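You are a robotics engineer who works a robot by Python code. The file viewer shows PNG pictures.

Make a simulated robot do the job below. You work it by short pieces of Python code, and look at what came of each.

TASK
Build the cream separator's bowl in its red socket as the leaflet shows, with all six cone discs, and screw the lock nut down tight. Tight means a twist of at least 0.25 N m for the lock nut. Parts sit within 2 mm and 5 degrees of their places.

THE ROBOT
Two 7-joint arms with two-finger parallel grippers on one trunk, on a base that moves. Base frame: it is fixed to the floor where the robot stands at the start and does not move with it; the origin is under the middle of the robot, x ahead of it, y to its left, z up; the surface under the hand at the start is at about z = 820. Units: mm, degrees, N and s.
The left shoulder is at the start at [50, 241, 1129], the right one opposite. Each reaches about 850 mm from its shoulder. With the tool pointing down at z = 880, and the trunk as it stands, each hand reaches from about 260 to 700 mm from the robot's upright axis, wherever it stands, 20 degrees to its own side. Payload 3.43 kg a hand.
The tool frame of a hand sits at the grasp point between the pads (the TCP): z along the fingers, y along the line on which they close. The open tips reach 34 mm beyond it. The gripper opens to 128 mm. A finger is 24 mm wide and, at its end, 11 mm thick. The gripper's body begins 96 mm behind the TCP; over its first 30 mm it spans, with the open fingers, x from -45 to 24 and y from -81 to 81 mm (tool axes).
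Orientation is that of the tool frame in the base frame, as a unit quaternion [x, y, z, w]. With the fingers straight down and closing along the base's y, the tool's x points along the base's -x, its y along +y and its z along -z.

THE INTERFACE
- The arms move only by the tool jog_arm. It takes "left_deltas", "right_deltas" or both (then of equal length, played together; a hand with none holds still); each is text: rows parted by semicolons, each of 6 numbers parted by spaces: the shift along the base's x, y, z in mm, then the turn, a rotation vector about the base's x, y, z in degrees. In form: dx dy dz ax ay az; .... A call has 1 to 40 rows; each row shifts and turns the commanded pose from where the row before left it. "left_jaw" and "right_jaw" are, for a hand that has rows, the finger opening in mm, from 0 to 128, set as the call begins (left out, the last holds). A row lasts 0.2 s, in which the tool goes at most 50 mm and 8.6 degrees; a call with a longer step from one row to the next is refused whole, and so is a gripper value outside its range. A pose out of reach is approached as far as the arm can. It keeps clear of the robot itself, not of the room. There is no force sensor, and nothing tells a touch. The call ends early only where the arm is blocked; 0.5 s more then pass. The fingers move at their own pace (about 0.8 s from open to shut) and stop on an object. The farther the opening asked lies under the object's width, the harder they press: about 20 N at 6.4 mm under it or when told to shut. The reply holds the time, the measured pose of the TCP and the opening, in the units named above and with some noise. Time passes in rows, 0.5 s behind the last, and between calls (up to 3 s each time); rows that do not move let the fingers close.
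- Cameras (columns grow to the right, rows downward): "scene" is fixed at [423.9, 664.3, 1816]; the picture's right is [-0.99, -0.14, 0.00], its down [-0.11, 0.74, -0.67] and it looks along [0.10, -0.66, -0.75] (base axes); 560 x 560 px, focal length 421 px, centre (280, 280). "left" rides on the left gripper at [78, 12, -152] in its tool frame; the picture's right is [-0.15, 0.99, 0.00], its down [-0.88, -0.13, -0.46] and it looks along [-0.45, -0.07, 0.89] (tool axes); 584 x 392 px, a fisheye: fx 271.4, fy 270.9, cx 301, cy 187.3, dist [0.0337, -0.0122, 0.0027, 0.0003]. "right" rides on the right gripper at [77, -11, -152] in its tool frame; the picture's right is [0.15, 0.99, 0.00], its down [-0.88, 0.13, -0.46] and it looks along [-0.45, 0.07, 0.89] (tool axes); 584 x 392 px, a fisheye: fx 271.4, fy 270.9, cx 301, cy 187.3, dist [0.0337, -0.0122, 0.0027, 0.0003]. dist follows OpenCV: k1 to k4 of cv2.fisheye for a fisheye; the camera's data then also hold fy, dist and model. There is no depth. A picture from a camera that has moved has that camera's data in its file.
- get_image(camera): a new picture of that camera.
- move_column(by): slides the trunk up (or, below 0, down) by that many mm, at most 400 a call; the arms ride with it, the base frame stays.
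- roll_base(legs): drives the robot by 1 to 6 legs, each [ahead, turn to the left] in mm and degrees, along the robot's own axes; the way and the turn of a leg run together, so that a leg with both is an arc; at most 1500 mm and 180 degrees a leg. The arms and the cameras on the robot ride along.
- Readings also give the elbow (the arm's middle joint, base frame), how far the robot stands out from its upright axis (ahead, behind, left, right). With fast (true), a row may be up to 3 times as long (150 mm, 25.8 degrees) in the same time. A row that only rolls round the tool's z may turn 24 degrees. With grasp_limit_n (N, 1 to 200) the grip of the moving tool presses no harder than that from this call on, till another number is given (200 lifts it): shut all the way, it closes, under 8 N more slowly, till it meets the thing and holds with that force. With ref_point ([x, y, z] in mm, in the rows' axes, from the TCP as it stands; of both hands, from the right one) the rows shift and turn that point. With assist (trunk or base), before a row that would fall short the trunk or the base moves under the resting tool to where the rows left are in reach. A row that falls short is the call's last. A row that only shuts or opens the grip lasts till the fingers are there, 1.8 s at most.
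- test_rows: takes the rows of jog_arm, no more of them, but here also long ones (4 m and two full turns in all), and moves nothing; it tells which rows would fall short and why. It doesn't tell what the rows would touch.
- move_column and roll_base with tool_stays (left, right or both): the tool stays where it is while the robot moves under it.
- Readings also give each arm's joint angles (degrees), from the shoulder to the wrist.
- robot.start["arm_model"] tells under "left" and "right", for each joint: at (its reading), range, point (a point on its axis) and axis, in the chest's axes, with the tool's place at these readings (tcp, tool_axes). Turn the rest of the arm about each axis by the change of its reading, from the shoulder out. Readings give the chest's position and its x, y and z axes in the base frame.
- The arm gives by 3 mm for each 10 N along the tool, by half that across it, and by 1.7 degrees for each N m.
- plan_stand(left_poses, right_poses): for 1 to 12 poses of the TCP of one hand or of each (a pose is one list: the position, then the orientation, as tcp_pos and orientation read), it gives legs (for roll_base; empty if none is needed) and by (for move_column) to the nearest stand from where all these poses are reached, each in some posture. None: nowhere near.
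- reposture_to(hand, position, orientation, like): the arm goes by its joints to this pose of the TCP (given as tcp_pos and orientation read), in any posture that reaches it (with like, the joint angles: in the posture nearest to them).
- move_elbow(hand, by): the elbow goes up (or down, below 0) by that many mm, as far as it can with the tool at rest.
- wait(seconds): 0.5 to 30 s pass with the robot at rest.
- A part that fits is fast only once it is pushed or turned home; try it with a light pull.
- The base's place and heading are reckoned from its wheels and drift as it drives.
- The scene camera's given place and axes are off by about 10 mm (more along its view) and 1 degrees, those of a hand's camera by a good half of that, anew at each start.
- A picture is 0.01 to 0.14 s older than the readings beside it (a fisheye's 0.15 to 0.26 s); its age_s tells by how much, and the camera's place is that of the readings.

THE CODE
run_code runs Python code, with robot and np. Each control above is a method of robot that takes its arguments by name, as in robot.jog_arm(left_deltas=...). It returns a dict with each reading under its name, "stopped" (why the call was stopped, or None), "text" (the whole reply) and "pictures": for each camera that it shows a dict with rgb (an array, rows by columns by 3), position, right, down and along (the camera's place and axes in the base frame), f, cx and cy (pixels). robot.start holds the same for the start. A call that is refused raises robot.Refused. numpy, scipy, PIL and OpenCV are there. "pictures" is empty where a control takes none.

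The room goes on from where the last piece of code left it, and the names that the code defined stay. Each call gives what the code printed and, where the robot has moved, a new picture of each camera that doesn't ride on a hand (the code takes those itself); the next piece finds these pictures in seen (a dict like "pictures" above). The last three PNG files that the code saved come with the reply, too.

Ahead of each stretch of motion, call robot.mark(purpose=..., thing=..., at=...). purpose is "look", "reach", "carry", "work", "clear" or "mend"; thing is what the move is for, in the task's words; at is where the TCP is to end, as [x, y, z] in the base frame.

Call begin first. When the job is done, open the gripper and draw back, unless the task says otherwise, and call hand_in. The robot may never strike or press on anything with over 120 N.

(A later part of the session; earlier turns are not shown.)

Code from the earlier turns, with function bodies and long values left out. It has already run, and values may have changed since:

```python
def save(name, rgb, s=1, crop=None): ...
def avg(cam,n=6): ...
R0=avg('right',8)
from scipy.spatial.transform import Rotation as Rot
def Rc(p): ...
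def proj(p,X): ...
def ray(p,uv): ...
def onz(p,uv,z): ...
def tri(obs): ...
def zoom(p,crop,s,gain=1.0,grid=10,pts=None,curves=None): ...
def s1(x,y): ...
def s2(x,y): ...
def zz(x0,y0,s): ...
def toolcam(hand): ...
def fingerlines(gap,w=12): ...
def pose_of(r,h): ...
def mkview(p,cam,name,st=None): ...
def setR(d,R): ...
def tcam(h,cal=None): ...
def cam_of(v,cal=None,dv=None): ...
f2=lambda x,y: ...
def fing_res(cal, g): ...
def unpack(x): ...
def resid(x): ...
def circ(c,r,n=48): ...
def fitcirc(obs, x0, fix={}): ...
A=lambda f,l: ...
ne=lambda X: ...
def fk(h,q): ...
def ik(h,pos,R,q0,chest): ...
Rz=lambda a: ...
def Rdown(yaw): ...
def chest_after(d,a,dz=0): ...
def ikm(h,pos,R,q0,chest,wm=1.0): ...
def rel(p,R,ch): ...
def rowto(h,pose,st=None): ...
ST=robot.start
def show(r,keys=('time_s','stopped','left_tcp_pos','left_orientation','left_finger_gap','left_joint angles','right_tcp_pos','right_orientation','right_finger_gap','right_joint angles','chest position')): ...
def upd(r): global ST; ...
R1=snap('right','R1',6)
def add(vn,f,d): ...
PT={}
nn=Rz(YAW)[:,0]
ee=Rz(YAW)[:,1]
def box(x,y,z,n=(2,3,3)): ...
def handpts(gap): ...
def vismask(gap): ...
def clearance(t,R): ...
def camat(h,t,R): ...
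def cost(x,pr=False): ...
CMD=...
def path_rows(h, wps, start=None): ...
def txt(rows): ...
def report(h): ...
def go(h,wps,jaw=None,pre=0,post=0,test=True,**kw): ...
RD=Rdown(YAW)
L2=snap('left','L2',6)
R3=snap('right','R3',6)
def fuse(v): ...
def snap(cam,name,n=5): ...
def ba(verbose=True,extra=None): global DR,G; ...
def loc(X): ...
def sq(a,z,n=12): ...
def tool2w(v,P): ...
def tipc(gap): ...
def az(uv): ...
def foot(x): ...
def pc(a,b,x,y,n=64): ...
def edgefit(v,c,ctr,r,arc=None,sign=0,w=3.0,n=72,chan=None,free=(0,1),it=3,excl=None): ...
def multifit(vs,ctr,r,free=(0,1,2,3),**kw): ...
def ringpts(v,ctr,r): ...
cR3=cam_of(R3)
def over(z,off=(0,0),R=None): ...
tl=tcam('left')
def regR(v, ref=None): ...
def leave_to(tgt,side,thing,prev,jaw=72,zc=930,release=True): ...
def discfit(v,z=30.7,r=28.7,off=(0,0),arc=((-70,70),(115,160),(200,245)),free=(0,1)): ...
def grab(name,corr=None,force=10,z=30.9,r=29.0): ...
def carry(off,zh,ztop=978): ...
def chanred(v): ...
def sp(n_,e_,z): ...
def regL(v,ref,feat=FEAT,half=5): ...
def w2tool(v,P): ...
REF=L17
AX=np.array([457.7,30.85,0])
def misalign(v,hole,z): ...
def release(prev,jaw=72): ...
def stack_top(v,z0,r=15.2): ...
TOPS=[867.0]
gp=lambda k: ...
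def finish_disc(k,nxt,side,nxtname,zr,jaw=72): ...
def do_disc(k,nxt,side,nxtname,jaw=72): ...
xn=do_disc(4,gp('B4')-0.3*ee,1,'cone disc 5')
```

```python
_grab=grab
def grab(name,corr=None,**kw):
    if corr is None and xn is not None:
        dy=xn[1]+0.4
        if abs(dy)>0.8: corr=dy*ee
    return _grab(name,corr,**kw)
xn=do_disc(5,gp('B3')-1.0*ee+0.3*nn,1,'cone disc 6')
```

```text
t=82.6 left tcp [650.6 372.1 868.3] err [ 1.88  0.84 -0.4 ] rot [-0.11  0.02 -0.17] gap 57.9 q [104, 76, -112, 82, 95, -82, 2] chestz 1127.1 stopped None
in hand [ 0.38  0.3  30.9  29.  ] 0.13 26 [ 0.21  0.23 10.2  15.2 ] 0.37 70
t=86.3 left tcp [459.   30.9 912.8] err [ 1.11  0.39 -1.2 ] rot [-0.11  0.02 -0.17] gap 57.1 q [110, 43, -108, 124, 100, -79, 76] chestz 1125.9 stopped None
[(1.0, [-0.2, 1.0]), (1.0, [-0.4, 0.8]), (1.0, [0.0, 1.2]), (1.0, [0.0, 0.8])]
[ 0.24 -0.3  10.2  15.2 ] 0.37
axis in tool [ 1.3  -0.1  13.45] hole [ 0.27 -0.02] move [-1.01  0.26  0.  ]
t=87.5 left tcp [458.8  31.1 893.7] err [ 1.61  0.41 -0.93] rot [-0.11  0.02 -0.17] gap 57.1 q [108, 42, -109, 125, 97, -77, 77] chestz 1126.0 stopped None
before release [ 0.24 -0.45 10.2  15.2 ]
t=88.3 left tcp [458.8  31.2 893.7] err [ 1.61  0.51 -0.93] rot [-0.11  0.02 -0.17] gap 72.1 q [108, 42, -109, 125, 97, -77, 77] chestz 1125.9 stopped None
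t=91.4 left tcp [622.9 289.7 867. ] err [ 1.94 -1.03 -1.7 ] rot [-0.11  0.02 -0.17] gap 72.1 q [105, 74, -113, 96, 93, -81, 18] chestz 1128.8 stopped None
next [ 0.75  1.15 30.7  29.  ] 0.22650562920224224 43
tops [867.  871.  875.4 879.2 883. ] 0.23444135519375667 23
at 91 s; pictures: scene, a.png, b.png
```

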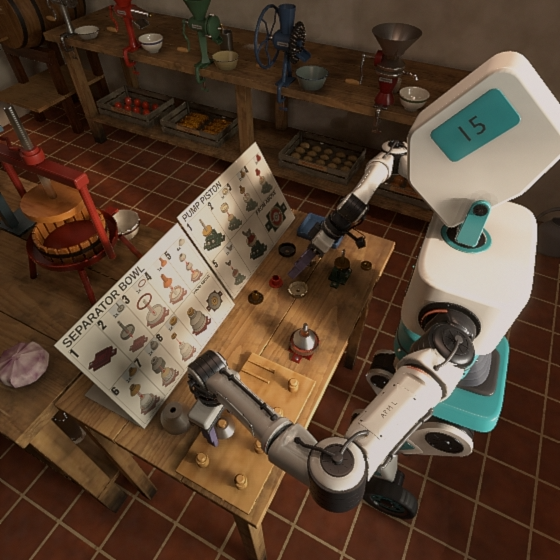

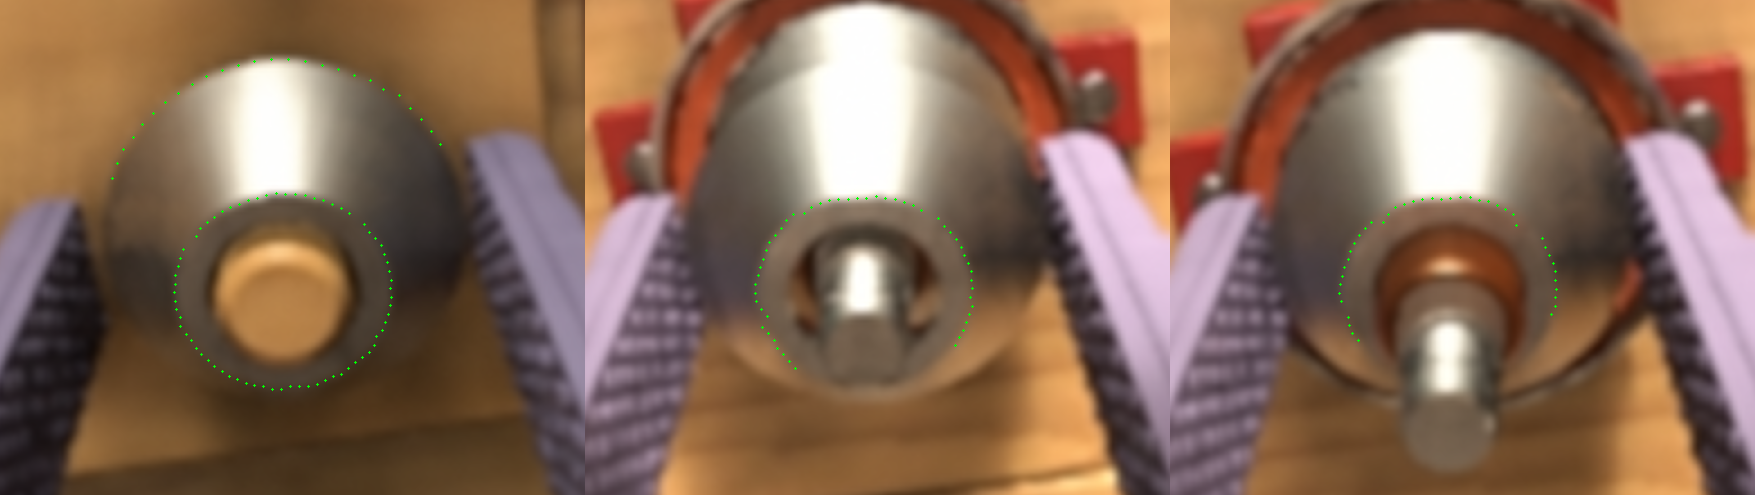

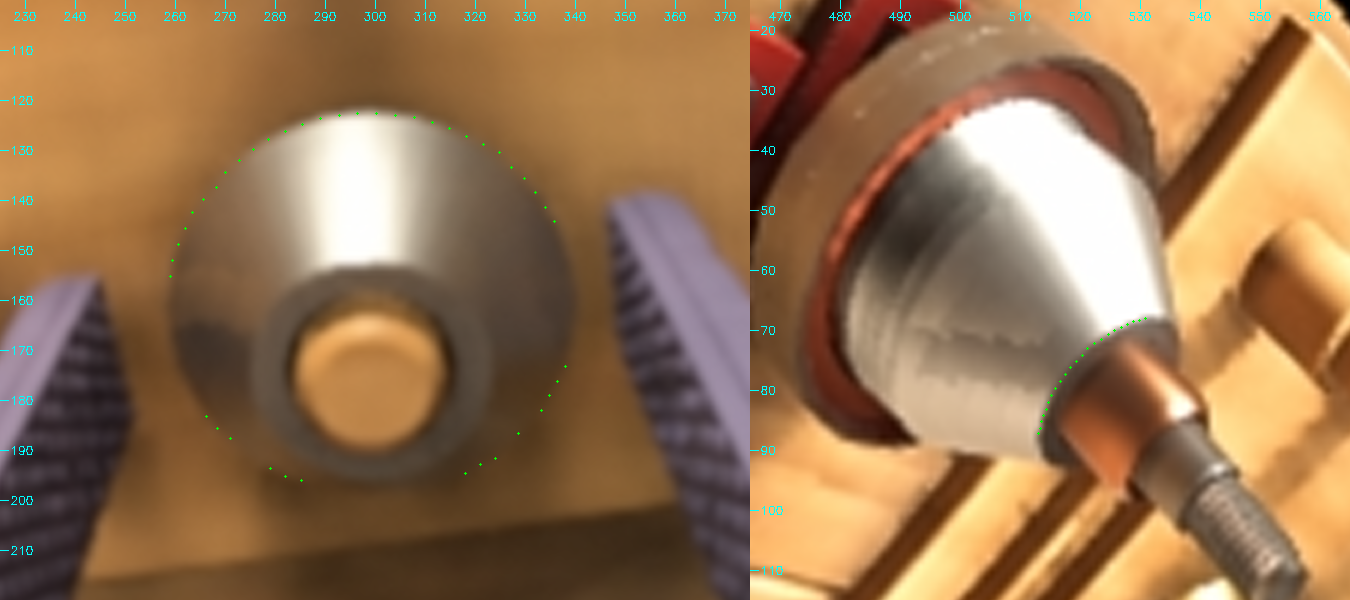

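```python
def grab(name,corr=None,force=10,z=30.9,r=29.0):
    p=CMD['left'][0]
    if corr is None and xn is not None and abs(xn[1]+0.4)>0.8: corr=(xn[1]+0.4)*ee*0.8
    go('left',[(p+corr,RD,2)] if corr is not None else [],jaw=0,post=5 if corr is not None else 2,grasp_limit_n=force)
    v=snap('left',name); x,e,n,E=edgefit(v,tl,[0,0,z],r,arc=[(-65,65)],w=3,free=(0,1)); x2,e2,n2,E2=edgefit(v,tl,[*x[:2],z-20.7],15.2,w=2,free=(0,1)); print('in hand',x,round(e,2),n,x2,round(e2,2),n2)
    return v,x,x2,E,E2
xn=do_disc(6,gp('B2')-0.5*nn,1,'brass top disc')
```

```text
t=92.7 left tcp [622.8 292.3 867.1] err [ 1.43  0.4  -1.6 ] rot [-0.11  0.02 -0.17] gap 57.2 q [105, 74, -113, 95, 93, -81, 18] chestz 1128.8 stopped None
in hand [ 0.79 -0.4  30.9  29.  ] 0.22 26 [ 0.48 -0.51 10.2  15.2 ] 0.26 66
t=96.2 left tcp [459.6  31.2 912.9] err [ 1.15  0.13 -1.1 ] rot [-0.11  0.02 -0.17] gap 57.2 q [110, 43, -108, 124, 100, -79, 76] chestz 1126.4 stopped None
[(1.0, [0.4, 0.4]), (1.0, [0.0, 0.2]), (1.0, [0.4, 0.4]), (1.0, [0.4, 0.4])]
[ 0.65 -0.4  10.2  15.2 ] 0.38
axis in tool [ 1.28 -0.77 13.48] hole [ 0.64 -0.43] move [-0.71 -0.12  0.  ]
t=97.3 left tcp [458.6  31.4 899.5] err [0.65 0.41 1.12] rot [-0.11  0.02 -0.17] gap 57.2 q [109, 42, -110, 125, 98, -77, 77] chestz 1127.6 stopped None
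before release [ 0.69 -0.47 10.2  15.2 ]
t=98.1 left tcp [458.5  31.4 899.4] err [0.55 0.41 1.02] rot [-0.11  0.02 -0.17] gap 72.1 q [109, 42, -110, 125, 98, -77, 77] chestz 1127.6 stopped None
t=101.0 left tcp [596.1 212.  867.6] err [ 1.98  0.86 -1.1 ] rot [-0.11  0.02 -0.17] gap 72.1 q [105, 67, -113, 105, 94, -80, 33] chestz 1127.0 stopped None
next [ 0.8  -0.29 30.7  29.  ] 0.15115533526251843 44
tops [867.  871.  875.4 879.2 883.  886.9] 0.1284008623360336 23
at 101 s; pictures: scene, a.png, b.png
```

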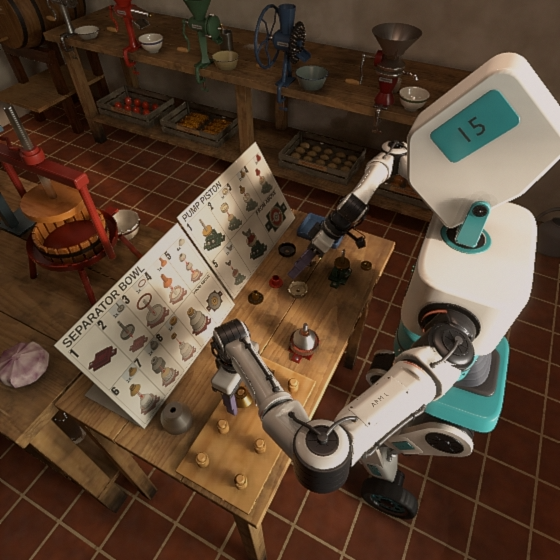

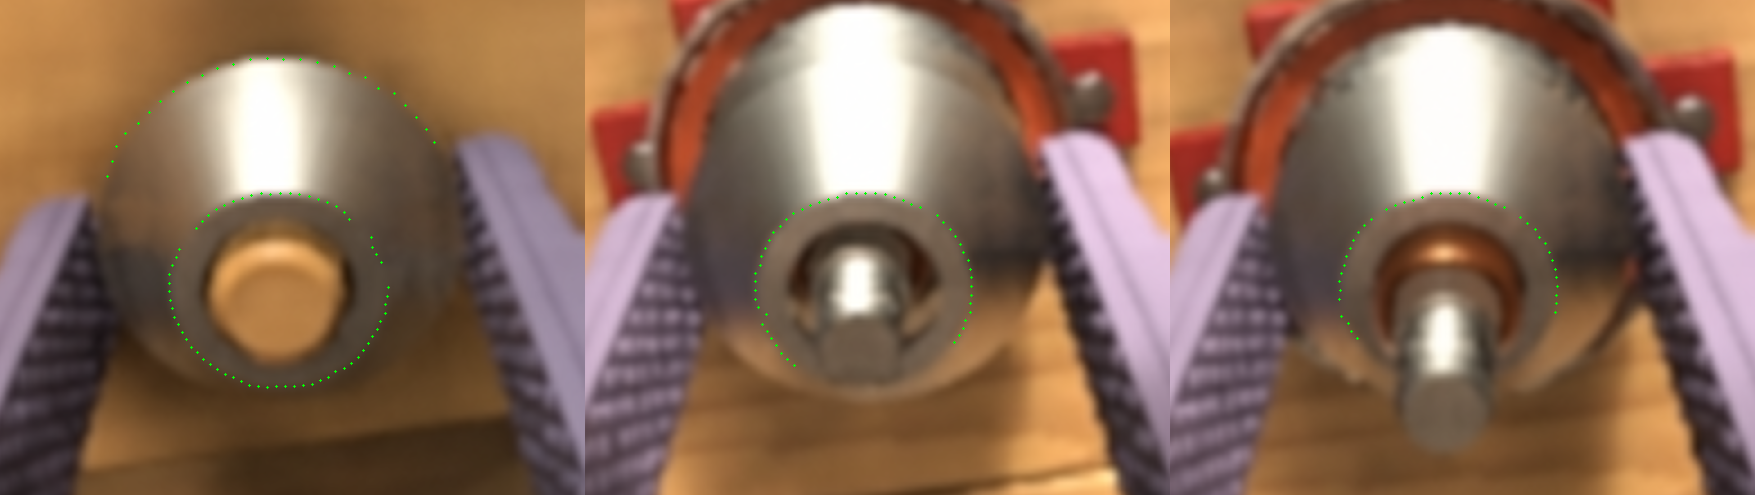

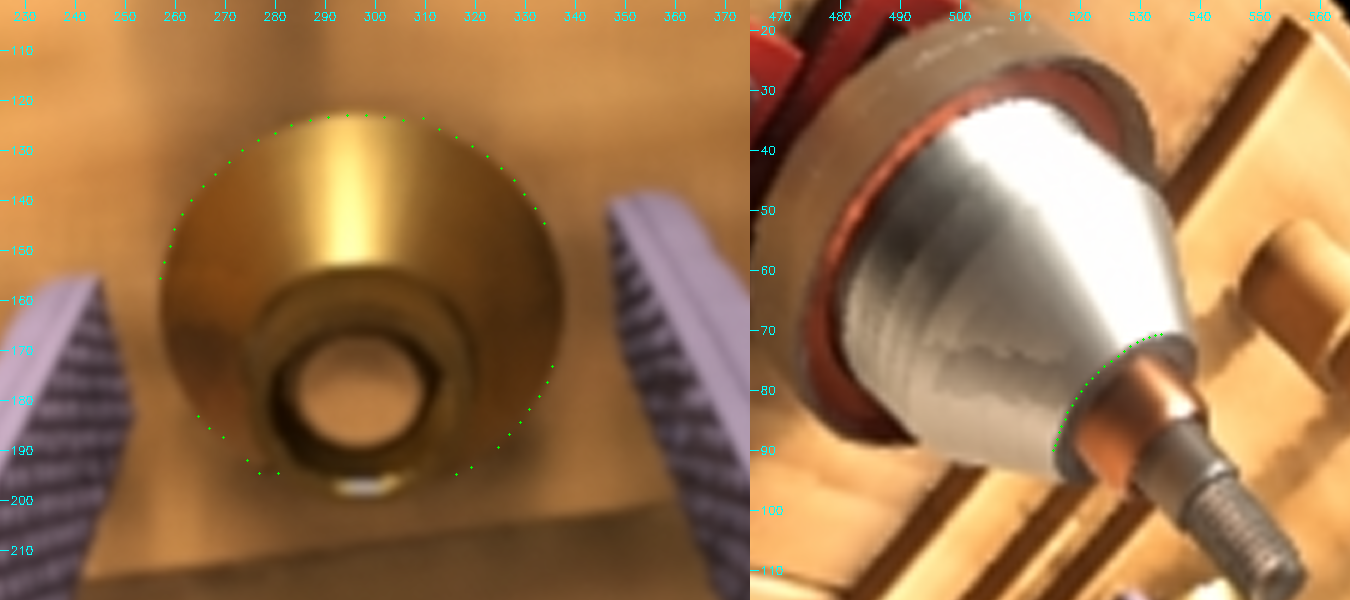

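```python
v,x,x2,E,E2=grab('Lg7'); ims=[zoom(v,(235,110,365,220),4.5,1.0,curves=[E],grid=0)]
assert 54<ST['left_finger_gap']<60 and np.abs(x[:2]).max()<2.5
OFF=x[:2]+[-0.15,0]; zr=902.4
robot.mark(purpose='carry',thing='brass top disc onto the stack',at=over(zr).tolist())
T=carry(OFF,914)
v=snap('left','Lh7'); print(regL(v,REF)); x3,e,n,E=edgefit(v,tl,[*OFF,30.9],29,arc=[(-65,65)],w=2,free=(0,1)); print(x3,e,n)
ims.append(zoom(v,(235,110,365,220),4.5,1.0,curves=[E],grid=0)); save('a.png',np.hstack(ims))
assert np.abs(x3[:2]-OFF).max()<1.0
w=misalign(v,OFF,900); assert np.linalg.norm(w)<2.5
T=T+0.7*w
go('left',[([T[0],T[1],910],RD,4,1),([T[0],T[1],zr],RD,5)],post=1)
v=snap('left','Lp7'); x3,e,n,E=edgefit(v,tl,[*OFF,30.9],29,arc=[(-65,65)],w=2,free=(0,1)); print(x3,e,n)
ims.append(zoom(v,(235,110,365,220),4.5,1.0,curves=[E],grid=0)); save('a.png',np.hstack(ims))
HD=PT['hood']; cv=[circ([*HD[:2],820],34.5),circ([*HD[:2],848],34.5),circ([*HD[:2],868],21),circ([*HD[:2],879],21)]
save('b.png',np.hstack([zoom(L2,(495,78,565,145),10,1.2,curves=[proj(cam_of(L2),k) for k in cv]),zoom(R3,(498,142,546,190),670/48,1.0,curves=[proj(cR3,k) for k in cv])[:670]]))
```

```text
t=102.4 left tcp [596.1 212.  867.7] err [ 1.98  0.86 -1.  ] rot [-0.11  0.02 -0.17] gap 57.5 q [105, 67, -113, 105, 93, -80, 33] chestz 1127.0 stopped None
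in hand [ 0.71 -0.45 30.9  29.  ] 0.14 26 [ 0.57 -1.12 10.2  15.2 ] 0.36 57
t=105.5 left tcp [459.7  32.1 913. ] err [ 1.32  1.01 -1.  ] rot [-0.11  0.02 -0.17] gap 57.5 q [111, 42, -109, 125, 101, -78, 76] chestz 1125.3 stopped None
[(1.0, [0.8, 0.2]), (1.0, [0.8, 0.0]), (1.0, [1.0, 0.2]), (1.0, [0.6, -0.2])]
[ 0.47 -0.34 30.9  29.  ] 0.12168120104701735 24
axis in tool [ 0.3  -1.05 12.8 ] hole [ 0.56 -0.45] move [ 0.05 -0.66  0.  ]
t=106.4 left tcp [460.1  29.9 902. ] err [ 1.69 -0.73 -0.4 ] rot [-0.13 -0.09 -0.17] gap 57.5 q [110, 42, -110, 124, 99, -77, 76] chestz 1125.3 stopped None
[ 0.5  -0.46 30.9  29.  ] 0.12234024473554742 23
at 106 s; pictures: scene, a.png, b.png
```

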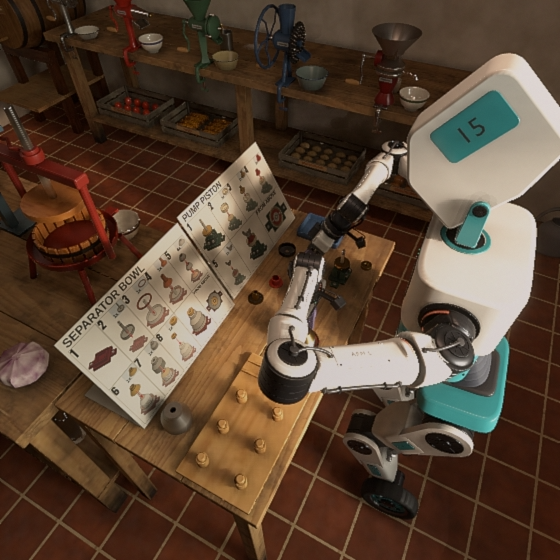

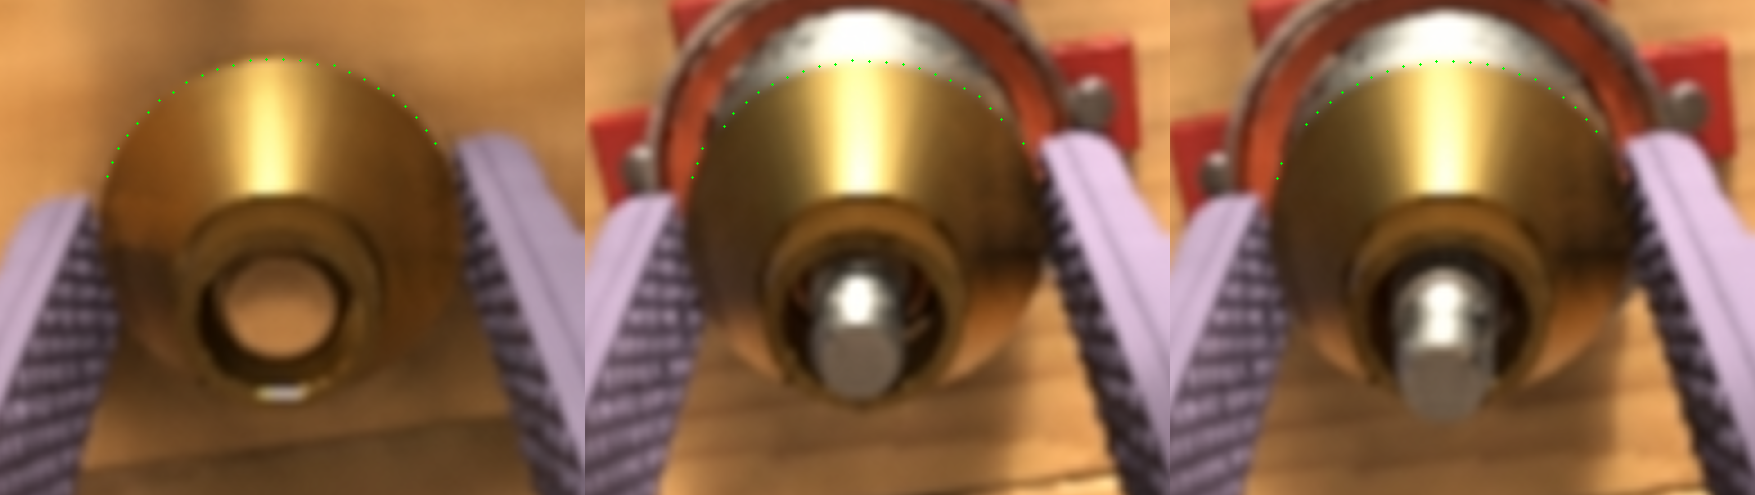

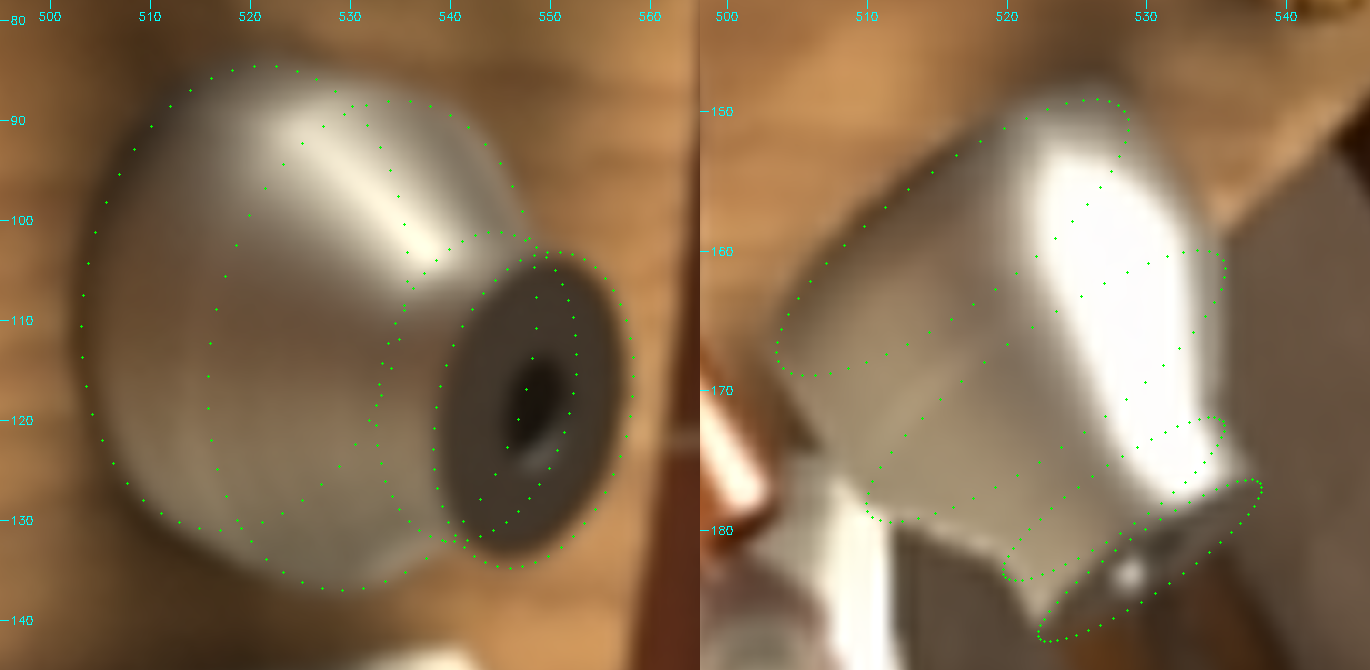

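```python
release('brass top disc',jaw=86)
GH=np.array([*HD[:2],864.5])-0.6*nn-0.4*ee
leave_to(GH,1,'bowl hood',None,release=False,zc=942,jaw=86)
L30=snap('left','L30'); R30=snap('right','R30'); c30=regR(R30); print(L30['t'])
zt=L30['t'][2]
x,e,n,E=edgefit(L30,tl,[0,0,zt-879.2],20,w=3.5,free=(0,1,3)); print(x,e,n)
x2,e,n,E2=edgefit(L30,tl,[*x[:2],zt-820],34.5,arc=[(-50,50)],w=3,free=(0,1)); print(x2,e,n)
save('a.png',zoom(L30,(220,100,380,250),6,1.1,curves=[E,E2]))
cv=[circ([*AX[:2],870.3],29),circ([*AX[:2],891],15.2,24),circ([*AX[:2],900],14,24)]
save('b.png',zoom(R30,(465,15,570,125),9,1.0,curves=[proj(c30,k) for k in cv]))
```

```text
t=107.2 left tcp [460.1  29.8 902. ] err [ 1.69 -0.83 -0.4 ] rot [-0.13 -0.09 -0.17] gap 86.3 q [110, 42, -110, 124, 99, -77, 76] chestz 1125.3 stopped None
t=110.7 left tcp [739.6 284.  863.9] err [ 1.96  0.01 -0.6 ] rot [-0.13 -0.09 -0.17] gap 86.3 q [98, 52, -111, 58, 102, -80, 1] chestz 1124.7 stopped None
[739.46 283.95 863.89]
[  1.24  -0.33 -15.31  20.64] 0.1794958499481384 62
[ 1.18  1.85 43.89 34.5 ] 0.833813586765067 13
at 111 s; pictures: scene, a.png, b.png
```

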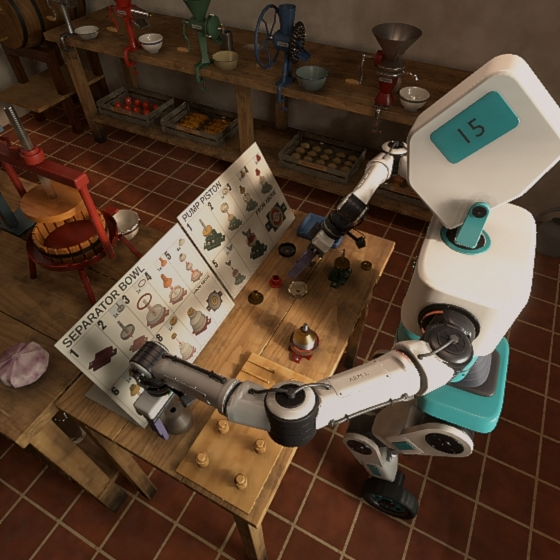

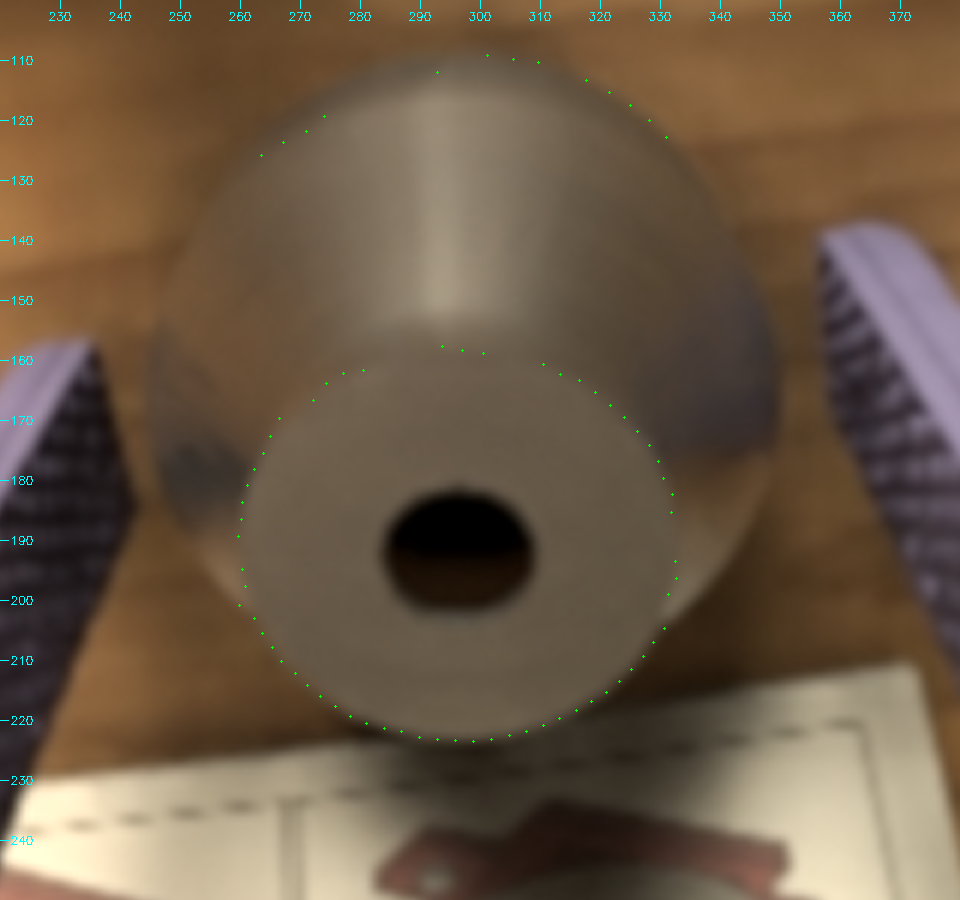

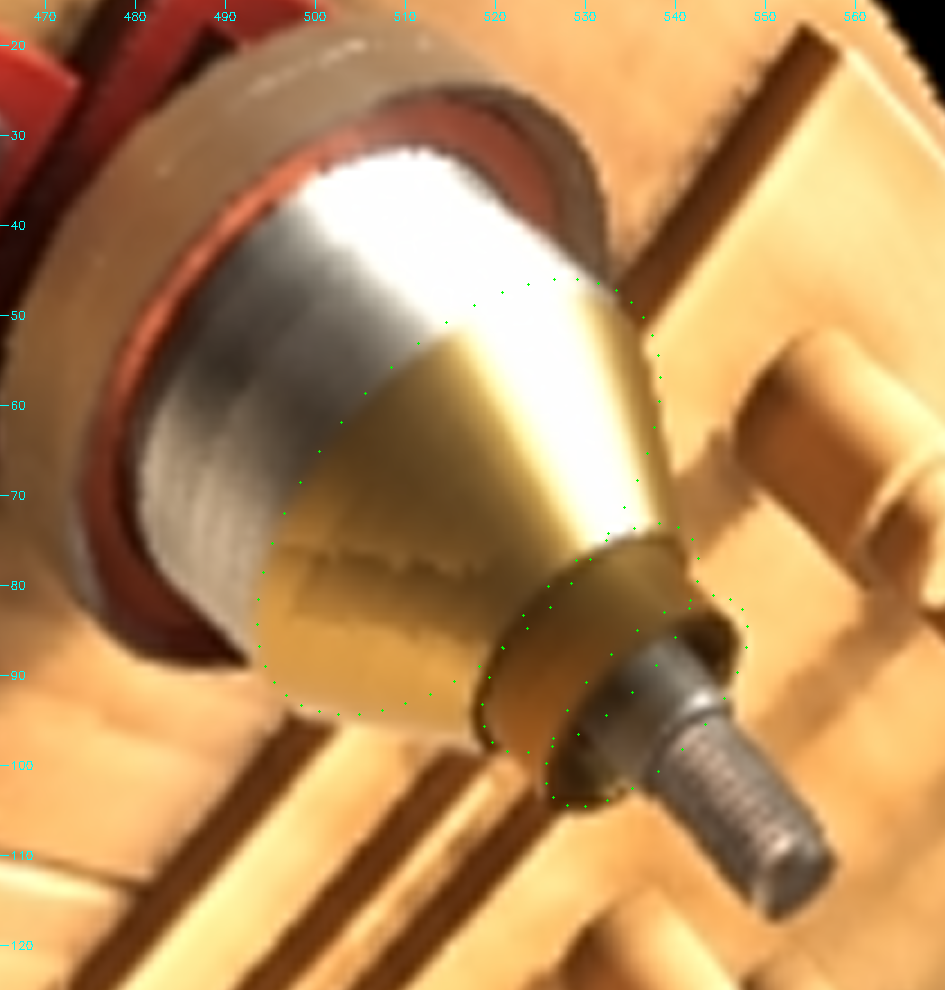

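```python
go('left',[],jaw=0,post=2,grasp_limit_n=18)
L31=snap('left','L31'); ZH=-15.3
def hoodfit(v,off):
    a=edgefit(v,tl,[*off,ZH],20.6,arc=[(60,300)],w=2.5,free=(0,1)); b=edgefit(v,tl,[*a[0][:2],ZH],7.0,arc=[(-110,110)],sign=1,w=2.5,free=(0,1)); print('hood',a[0],round(a[1],2),b[0],round(b[1],2)); return a[0],b[0],[a[3],b[3]]
a,b,cv=hoodfit(L31,(1.2,-.4)); ims=[zoom(L31,(230,100,370,235),5,1.2,curves=cv)]
assert 66<ST['left_finger_gap']<72 and np.abs(a[:2]).max()<3
OFF=a[:2].copy()
robot.mark(purpose='carry',thing='bowl hood over the stack',at=over(890.5).tolist())
p0=CMD['left'][0]; T=over(916,OFF)-[1.0,0,0]*np.array([0.6,0,0])
go('left',[([p0[0],p0[1],p0[2]+30],RD,25,14),(np.r_[(p0-nn*40)[:2],984],RD,40,45),([T[0],T[1],990],RD,48,14),([T[0],T[1],945],RD,22),(T,RD,12)],post=2)
L32=snap('left','L32'); R32=snap('right','R32'); print(regL(L32,REF)); a,b,cv=hoodfit(L32,OFF)
w=misalign(L32,a,923)
ims.append(zoom(L32,(230,100,370,235),5,1.2,curves=cv)); save('a.png',np.hstack(ims))
c=regR(R32); save('b.png',zoom(R32,(460,10,584,140),7,1.0,curves=[proj(c,circ([*AX[:2],L32['t'][2]-43.9],34.5))]))
```

```text
t=111.9 left tcp [739.7 284.1 864. ] err [ 2.06  0.11 -0.5 ] rot [-0.13 -0.09 -0.17] gap 70.4 q [98, 52, -111, 58, 102, -80, 1] chestz 1124.7 stopped None
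hood [  1.08  -0.32 -15.3   20.6 ] 0.13 [  1.03  -0.32 -15.3    7.  ] 0.12
t=115.8 left tcp [459.4  32.3 916.3] err [1.18 1.5  0.3 ] rot [-0.15 -0.21 -0.17] gap 70.4 q [112, 42, -109, 125, 101, -78, 76] chestz 1128.2 stopped None
[(1.0, [1.0, 1.0]), (1.0, [0.8, 0.8]), (1.0, [0.6, 1.0]), (1.0, [1.0, 0.6])]
hood [  1.14  -0.33 -15.3   20.6 ] 0.23 [  1.36  -0.29 -15.3    7.  ] 0.13
axis in tool [ 0.17 -0.36 -6.8 ] hole [ 1.14 -0.33] move [ 0.91 -0.35  0.  ]
at 116 s; pictures: scene, a.png, b.png
```

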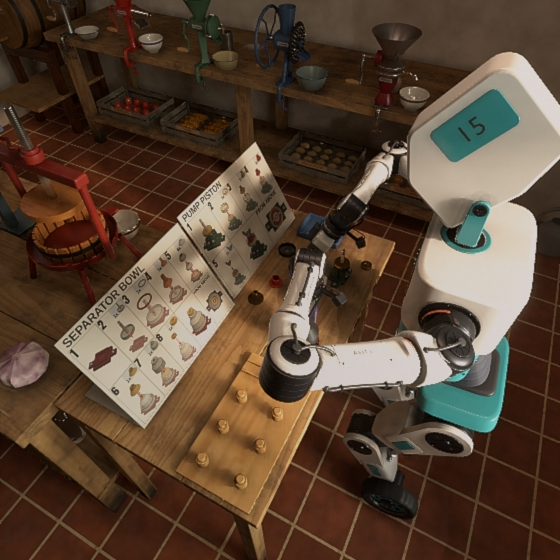

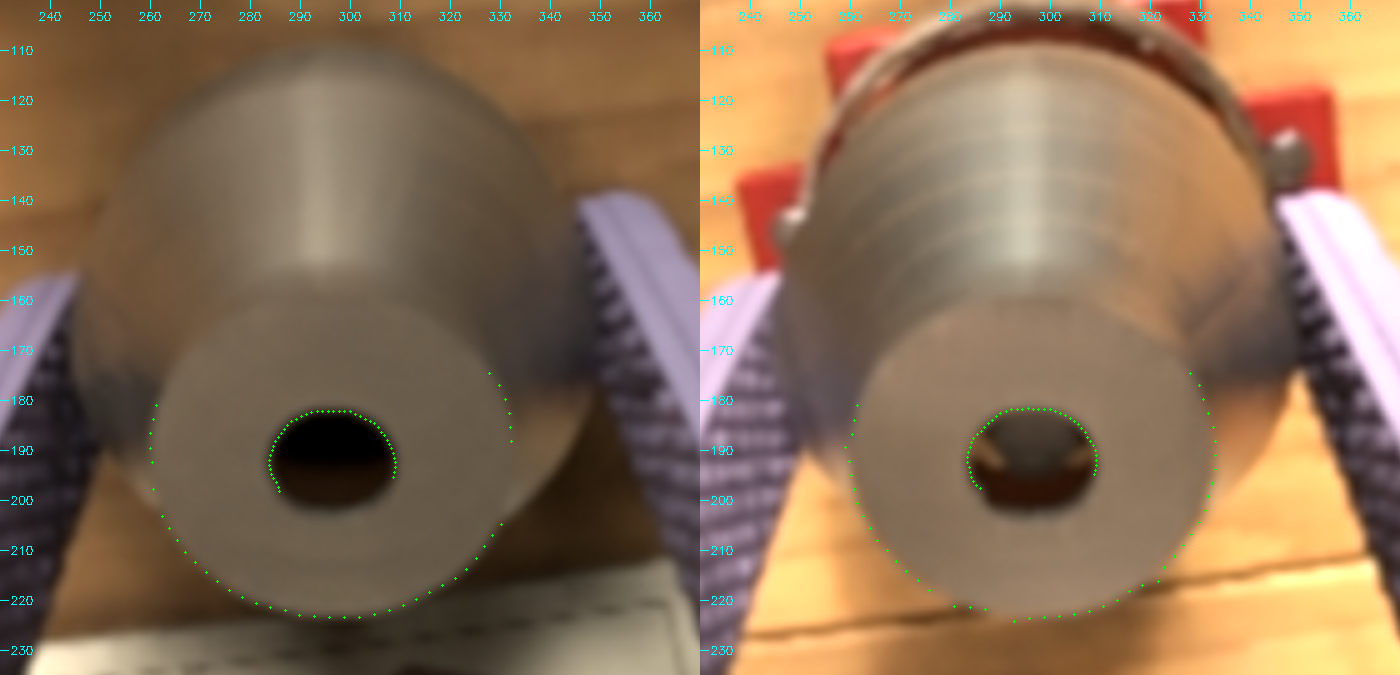

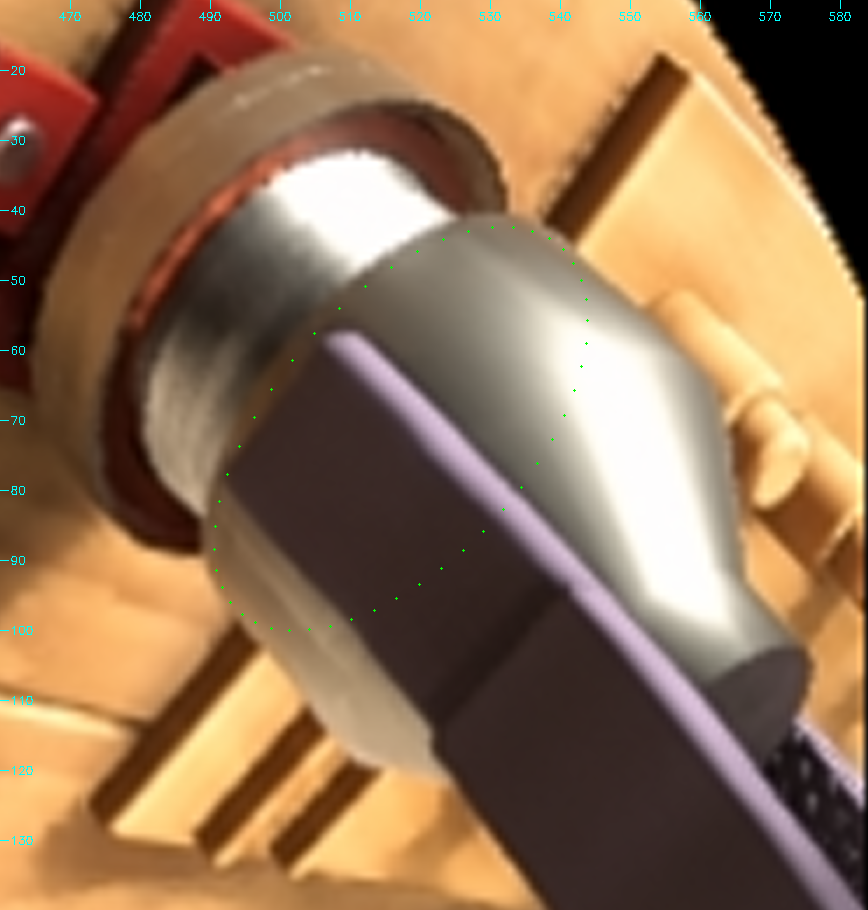

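```python
print(proj(tl,[0.17-5.3,-.36,-6.8]))
T=T+0.8*w
go('left',[([T[0],T[1],913.5],RD,3,1),([T[0],T[1],903],RD,5)],post=1)
L33=snap('left','L33'); a2,b,cv=hoodfit(L33,OFF); ims=[zoom(L33,(230,100,370,235),5,1.2,curves=cv)]
if np.abs(a2[:2]-a[:2]).max()<0.7 and abs(ST['left_tcp_pos'][2]-903)<1.6:
    go('left',[([T[0],T[1],889.5],RD,6)],post=2)
    L34=snap('left','L34'); a3,b,cv=hoodfit(L34,OFF); ims.append(zoom(L34,(230,100,370,235),5,1.2,curves=cv))
save('a.png',np.hstack(ims))
R34=snap('right','R34'); c=regR(R34); save('b.png',zoom(R34,(460,10,584,140),7,1.0))
```

```text
[[298.14 195.42]]
t=116.8 left tcp [461.2  29.7 902.6] err [ 2.25 -0.82 -0.4 ] rot [-0.13 -0.09 -0.17] gap 70.4 q [110, 42, -110, 124, 99, -76, 76] chestz 1128.2 stopped None
hood [  1.03  -0.32 -15.3   20.6 ] 0.24 [  1.88  -0.2  -15.3    7.  ] 0.13
t=117.8 left tcp [459.5  31.4 891.6] err [0.55 0.88 2.1 ] rot [-0.15 -0.21 -0.17] gap 70.4 q [110, 42, -112, 125, 98, -75, 77] chestz 1128.6 stopped None
hood [  1.09  -0.34 -15.3   20.6 ] 0.13 [  2.2   -0.11 -15.3    7.  ] 0.25
at 118 s; pictures: scene, a.png, b.png
```

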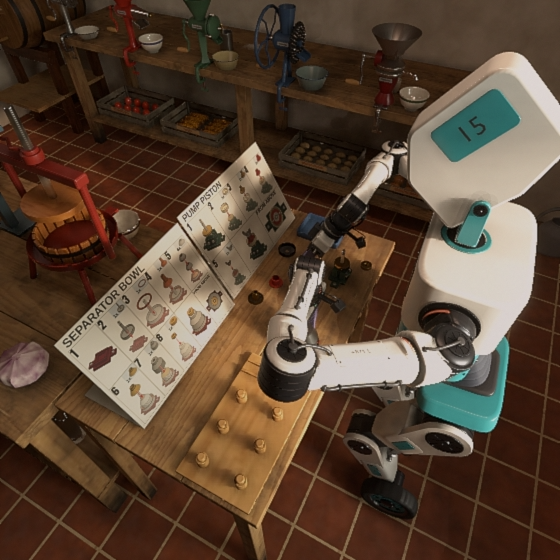

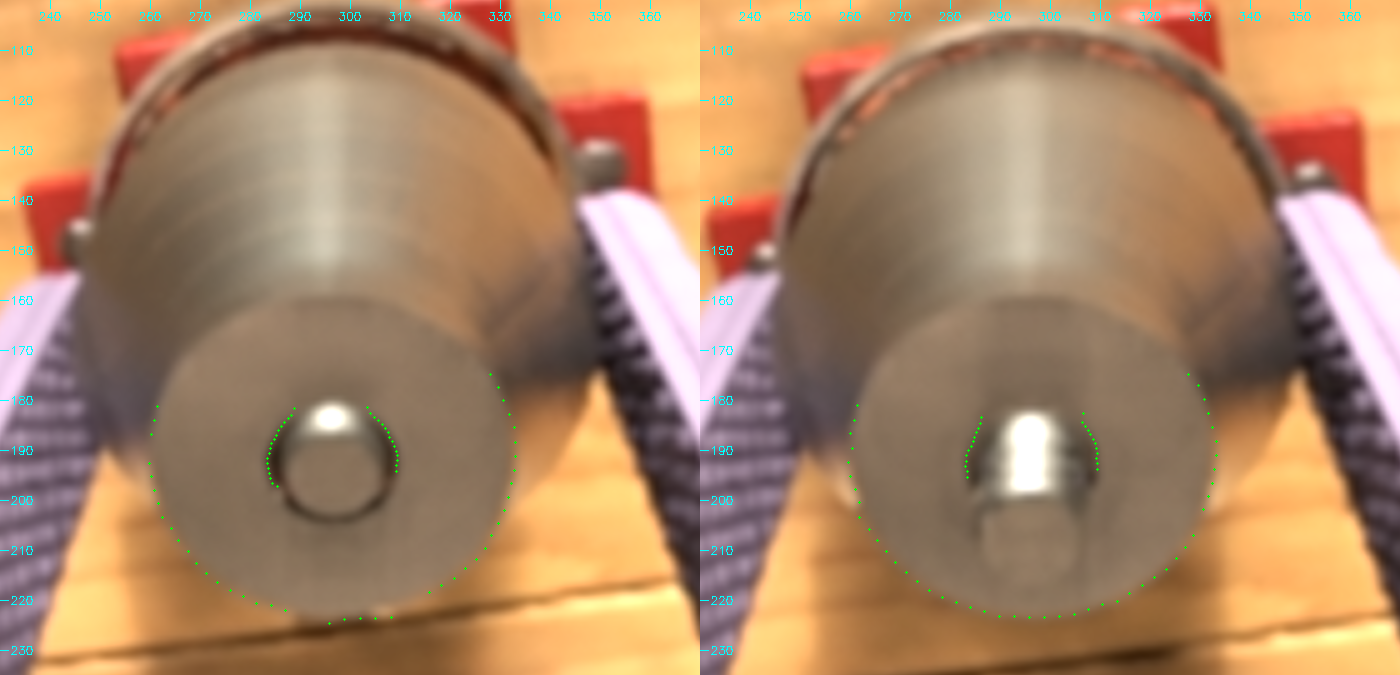

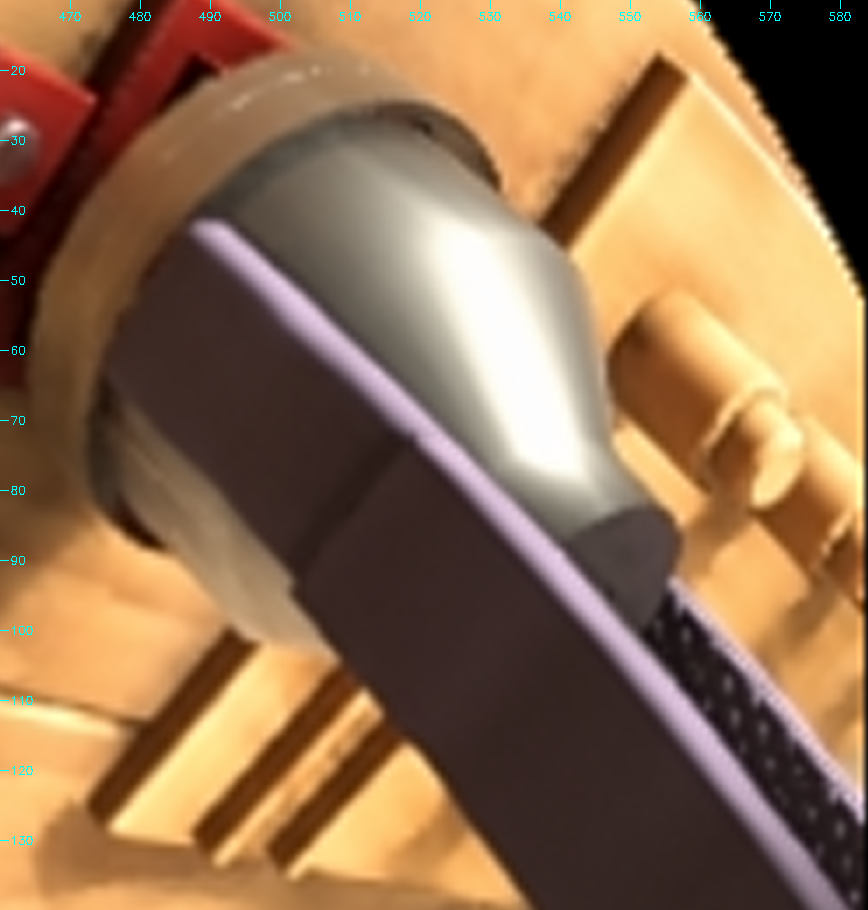

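```python
RL=Rot.from_rotvec(-np.radians(14)*nn).as_matrix()@RD; print(RL[:,2]@ee)
PL=AX+ee*222-nn*4+[0,0,918]
c=camat('left',PL,RL); print(proj(c,[[*AX[:2],z] for z in(850,907,935)]),c['position'])
p0=CMD['left'][0]
robot.mark(purpose='clear',thing='bowl hood',at=PL.tolist())
go('left',[(p0+[0,0,2],RD,2)],jaw=86,post=1)
go('left',[(p0+nn*52+[0,0,32],RD,30,22),(p0+nn*52+ee*90+[0,0,34],RD,40,40),(PL,RL,40)],post=2)
L35=snap('left','L35',8); R35=snap('right','R35',8); c35=regR(R35)
cv=[circ([*AX[:2],906.8],20.5),circ([*AX[:2],922.9],5.3,16),circ([*AX[:2],850.7],39.5)]
save('a.png',zoom(L35,(20,120,190,290),6,1.0,curves=[proj(cam_of(L35),k) for k in cv]))
save('b.png',zoom(R35,(460,10,584,135),8,1.0,curves=[proj(c35,k) for k in cv]))
save('c.png',np.hstack([zoom(R1,(195,0,230,25),18,1.8),zoom(R0,(145,0,180,25),18,1.8)]))
```

```text
-0.24192189559966776
[[135.09 164.75]
 [100.74 187.28]
 [ 81.75 200.56]] [ 474.21  310.86 1059.24]
t=118.8 left tcp [459.8  31.  891.2] err [ 0.85  0.48 -0.3 ] rot [-0.15 -0.21 -0.17] gap 85.9 q [110, 42, -112, 125, 97, -75, 77] chestz 1128.4 stopped None
t=121.3 left tcp [527.  241.6 916.5] err [ 0.59 -0.39 -1.5 ] rot [-0.02 -0.24  0.07] gap 85.9 q [112, 87, -109, 114, 105, -86, 25] chestz 1128.4 stopped None
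at 121 s; pictures: scene, a.png, b.png, c.png
```

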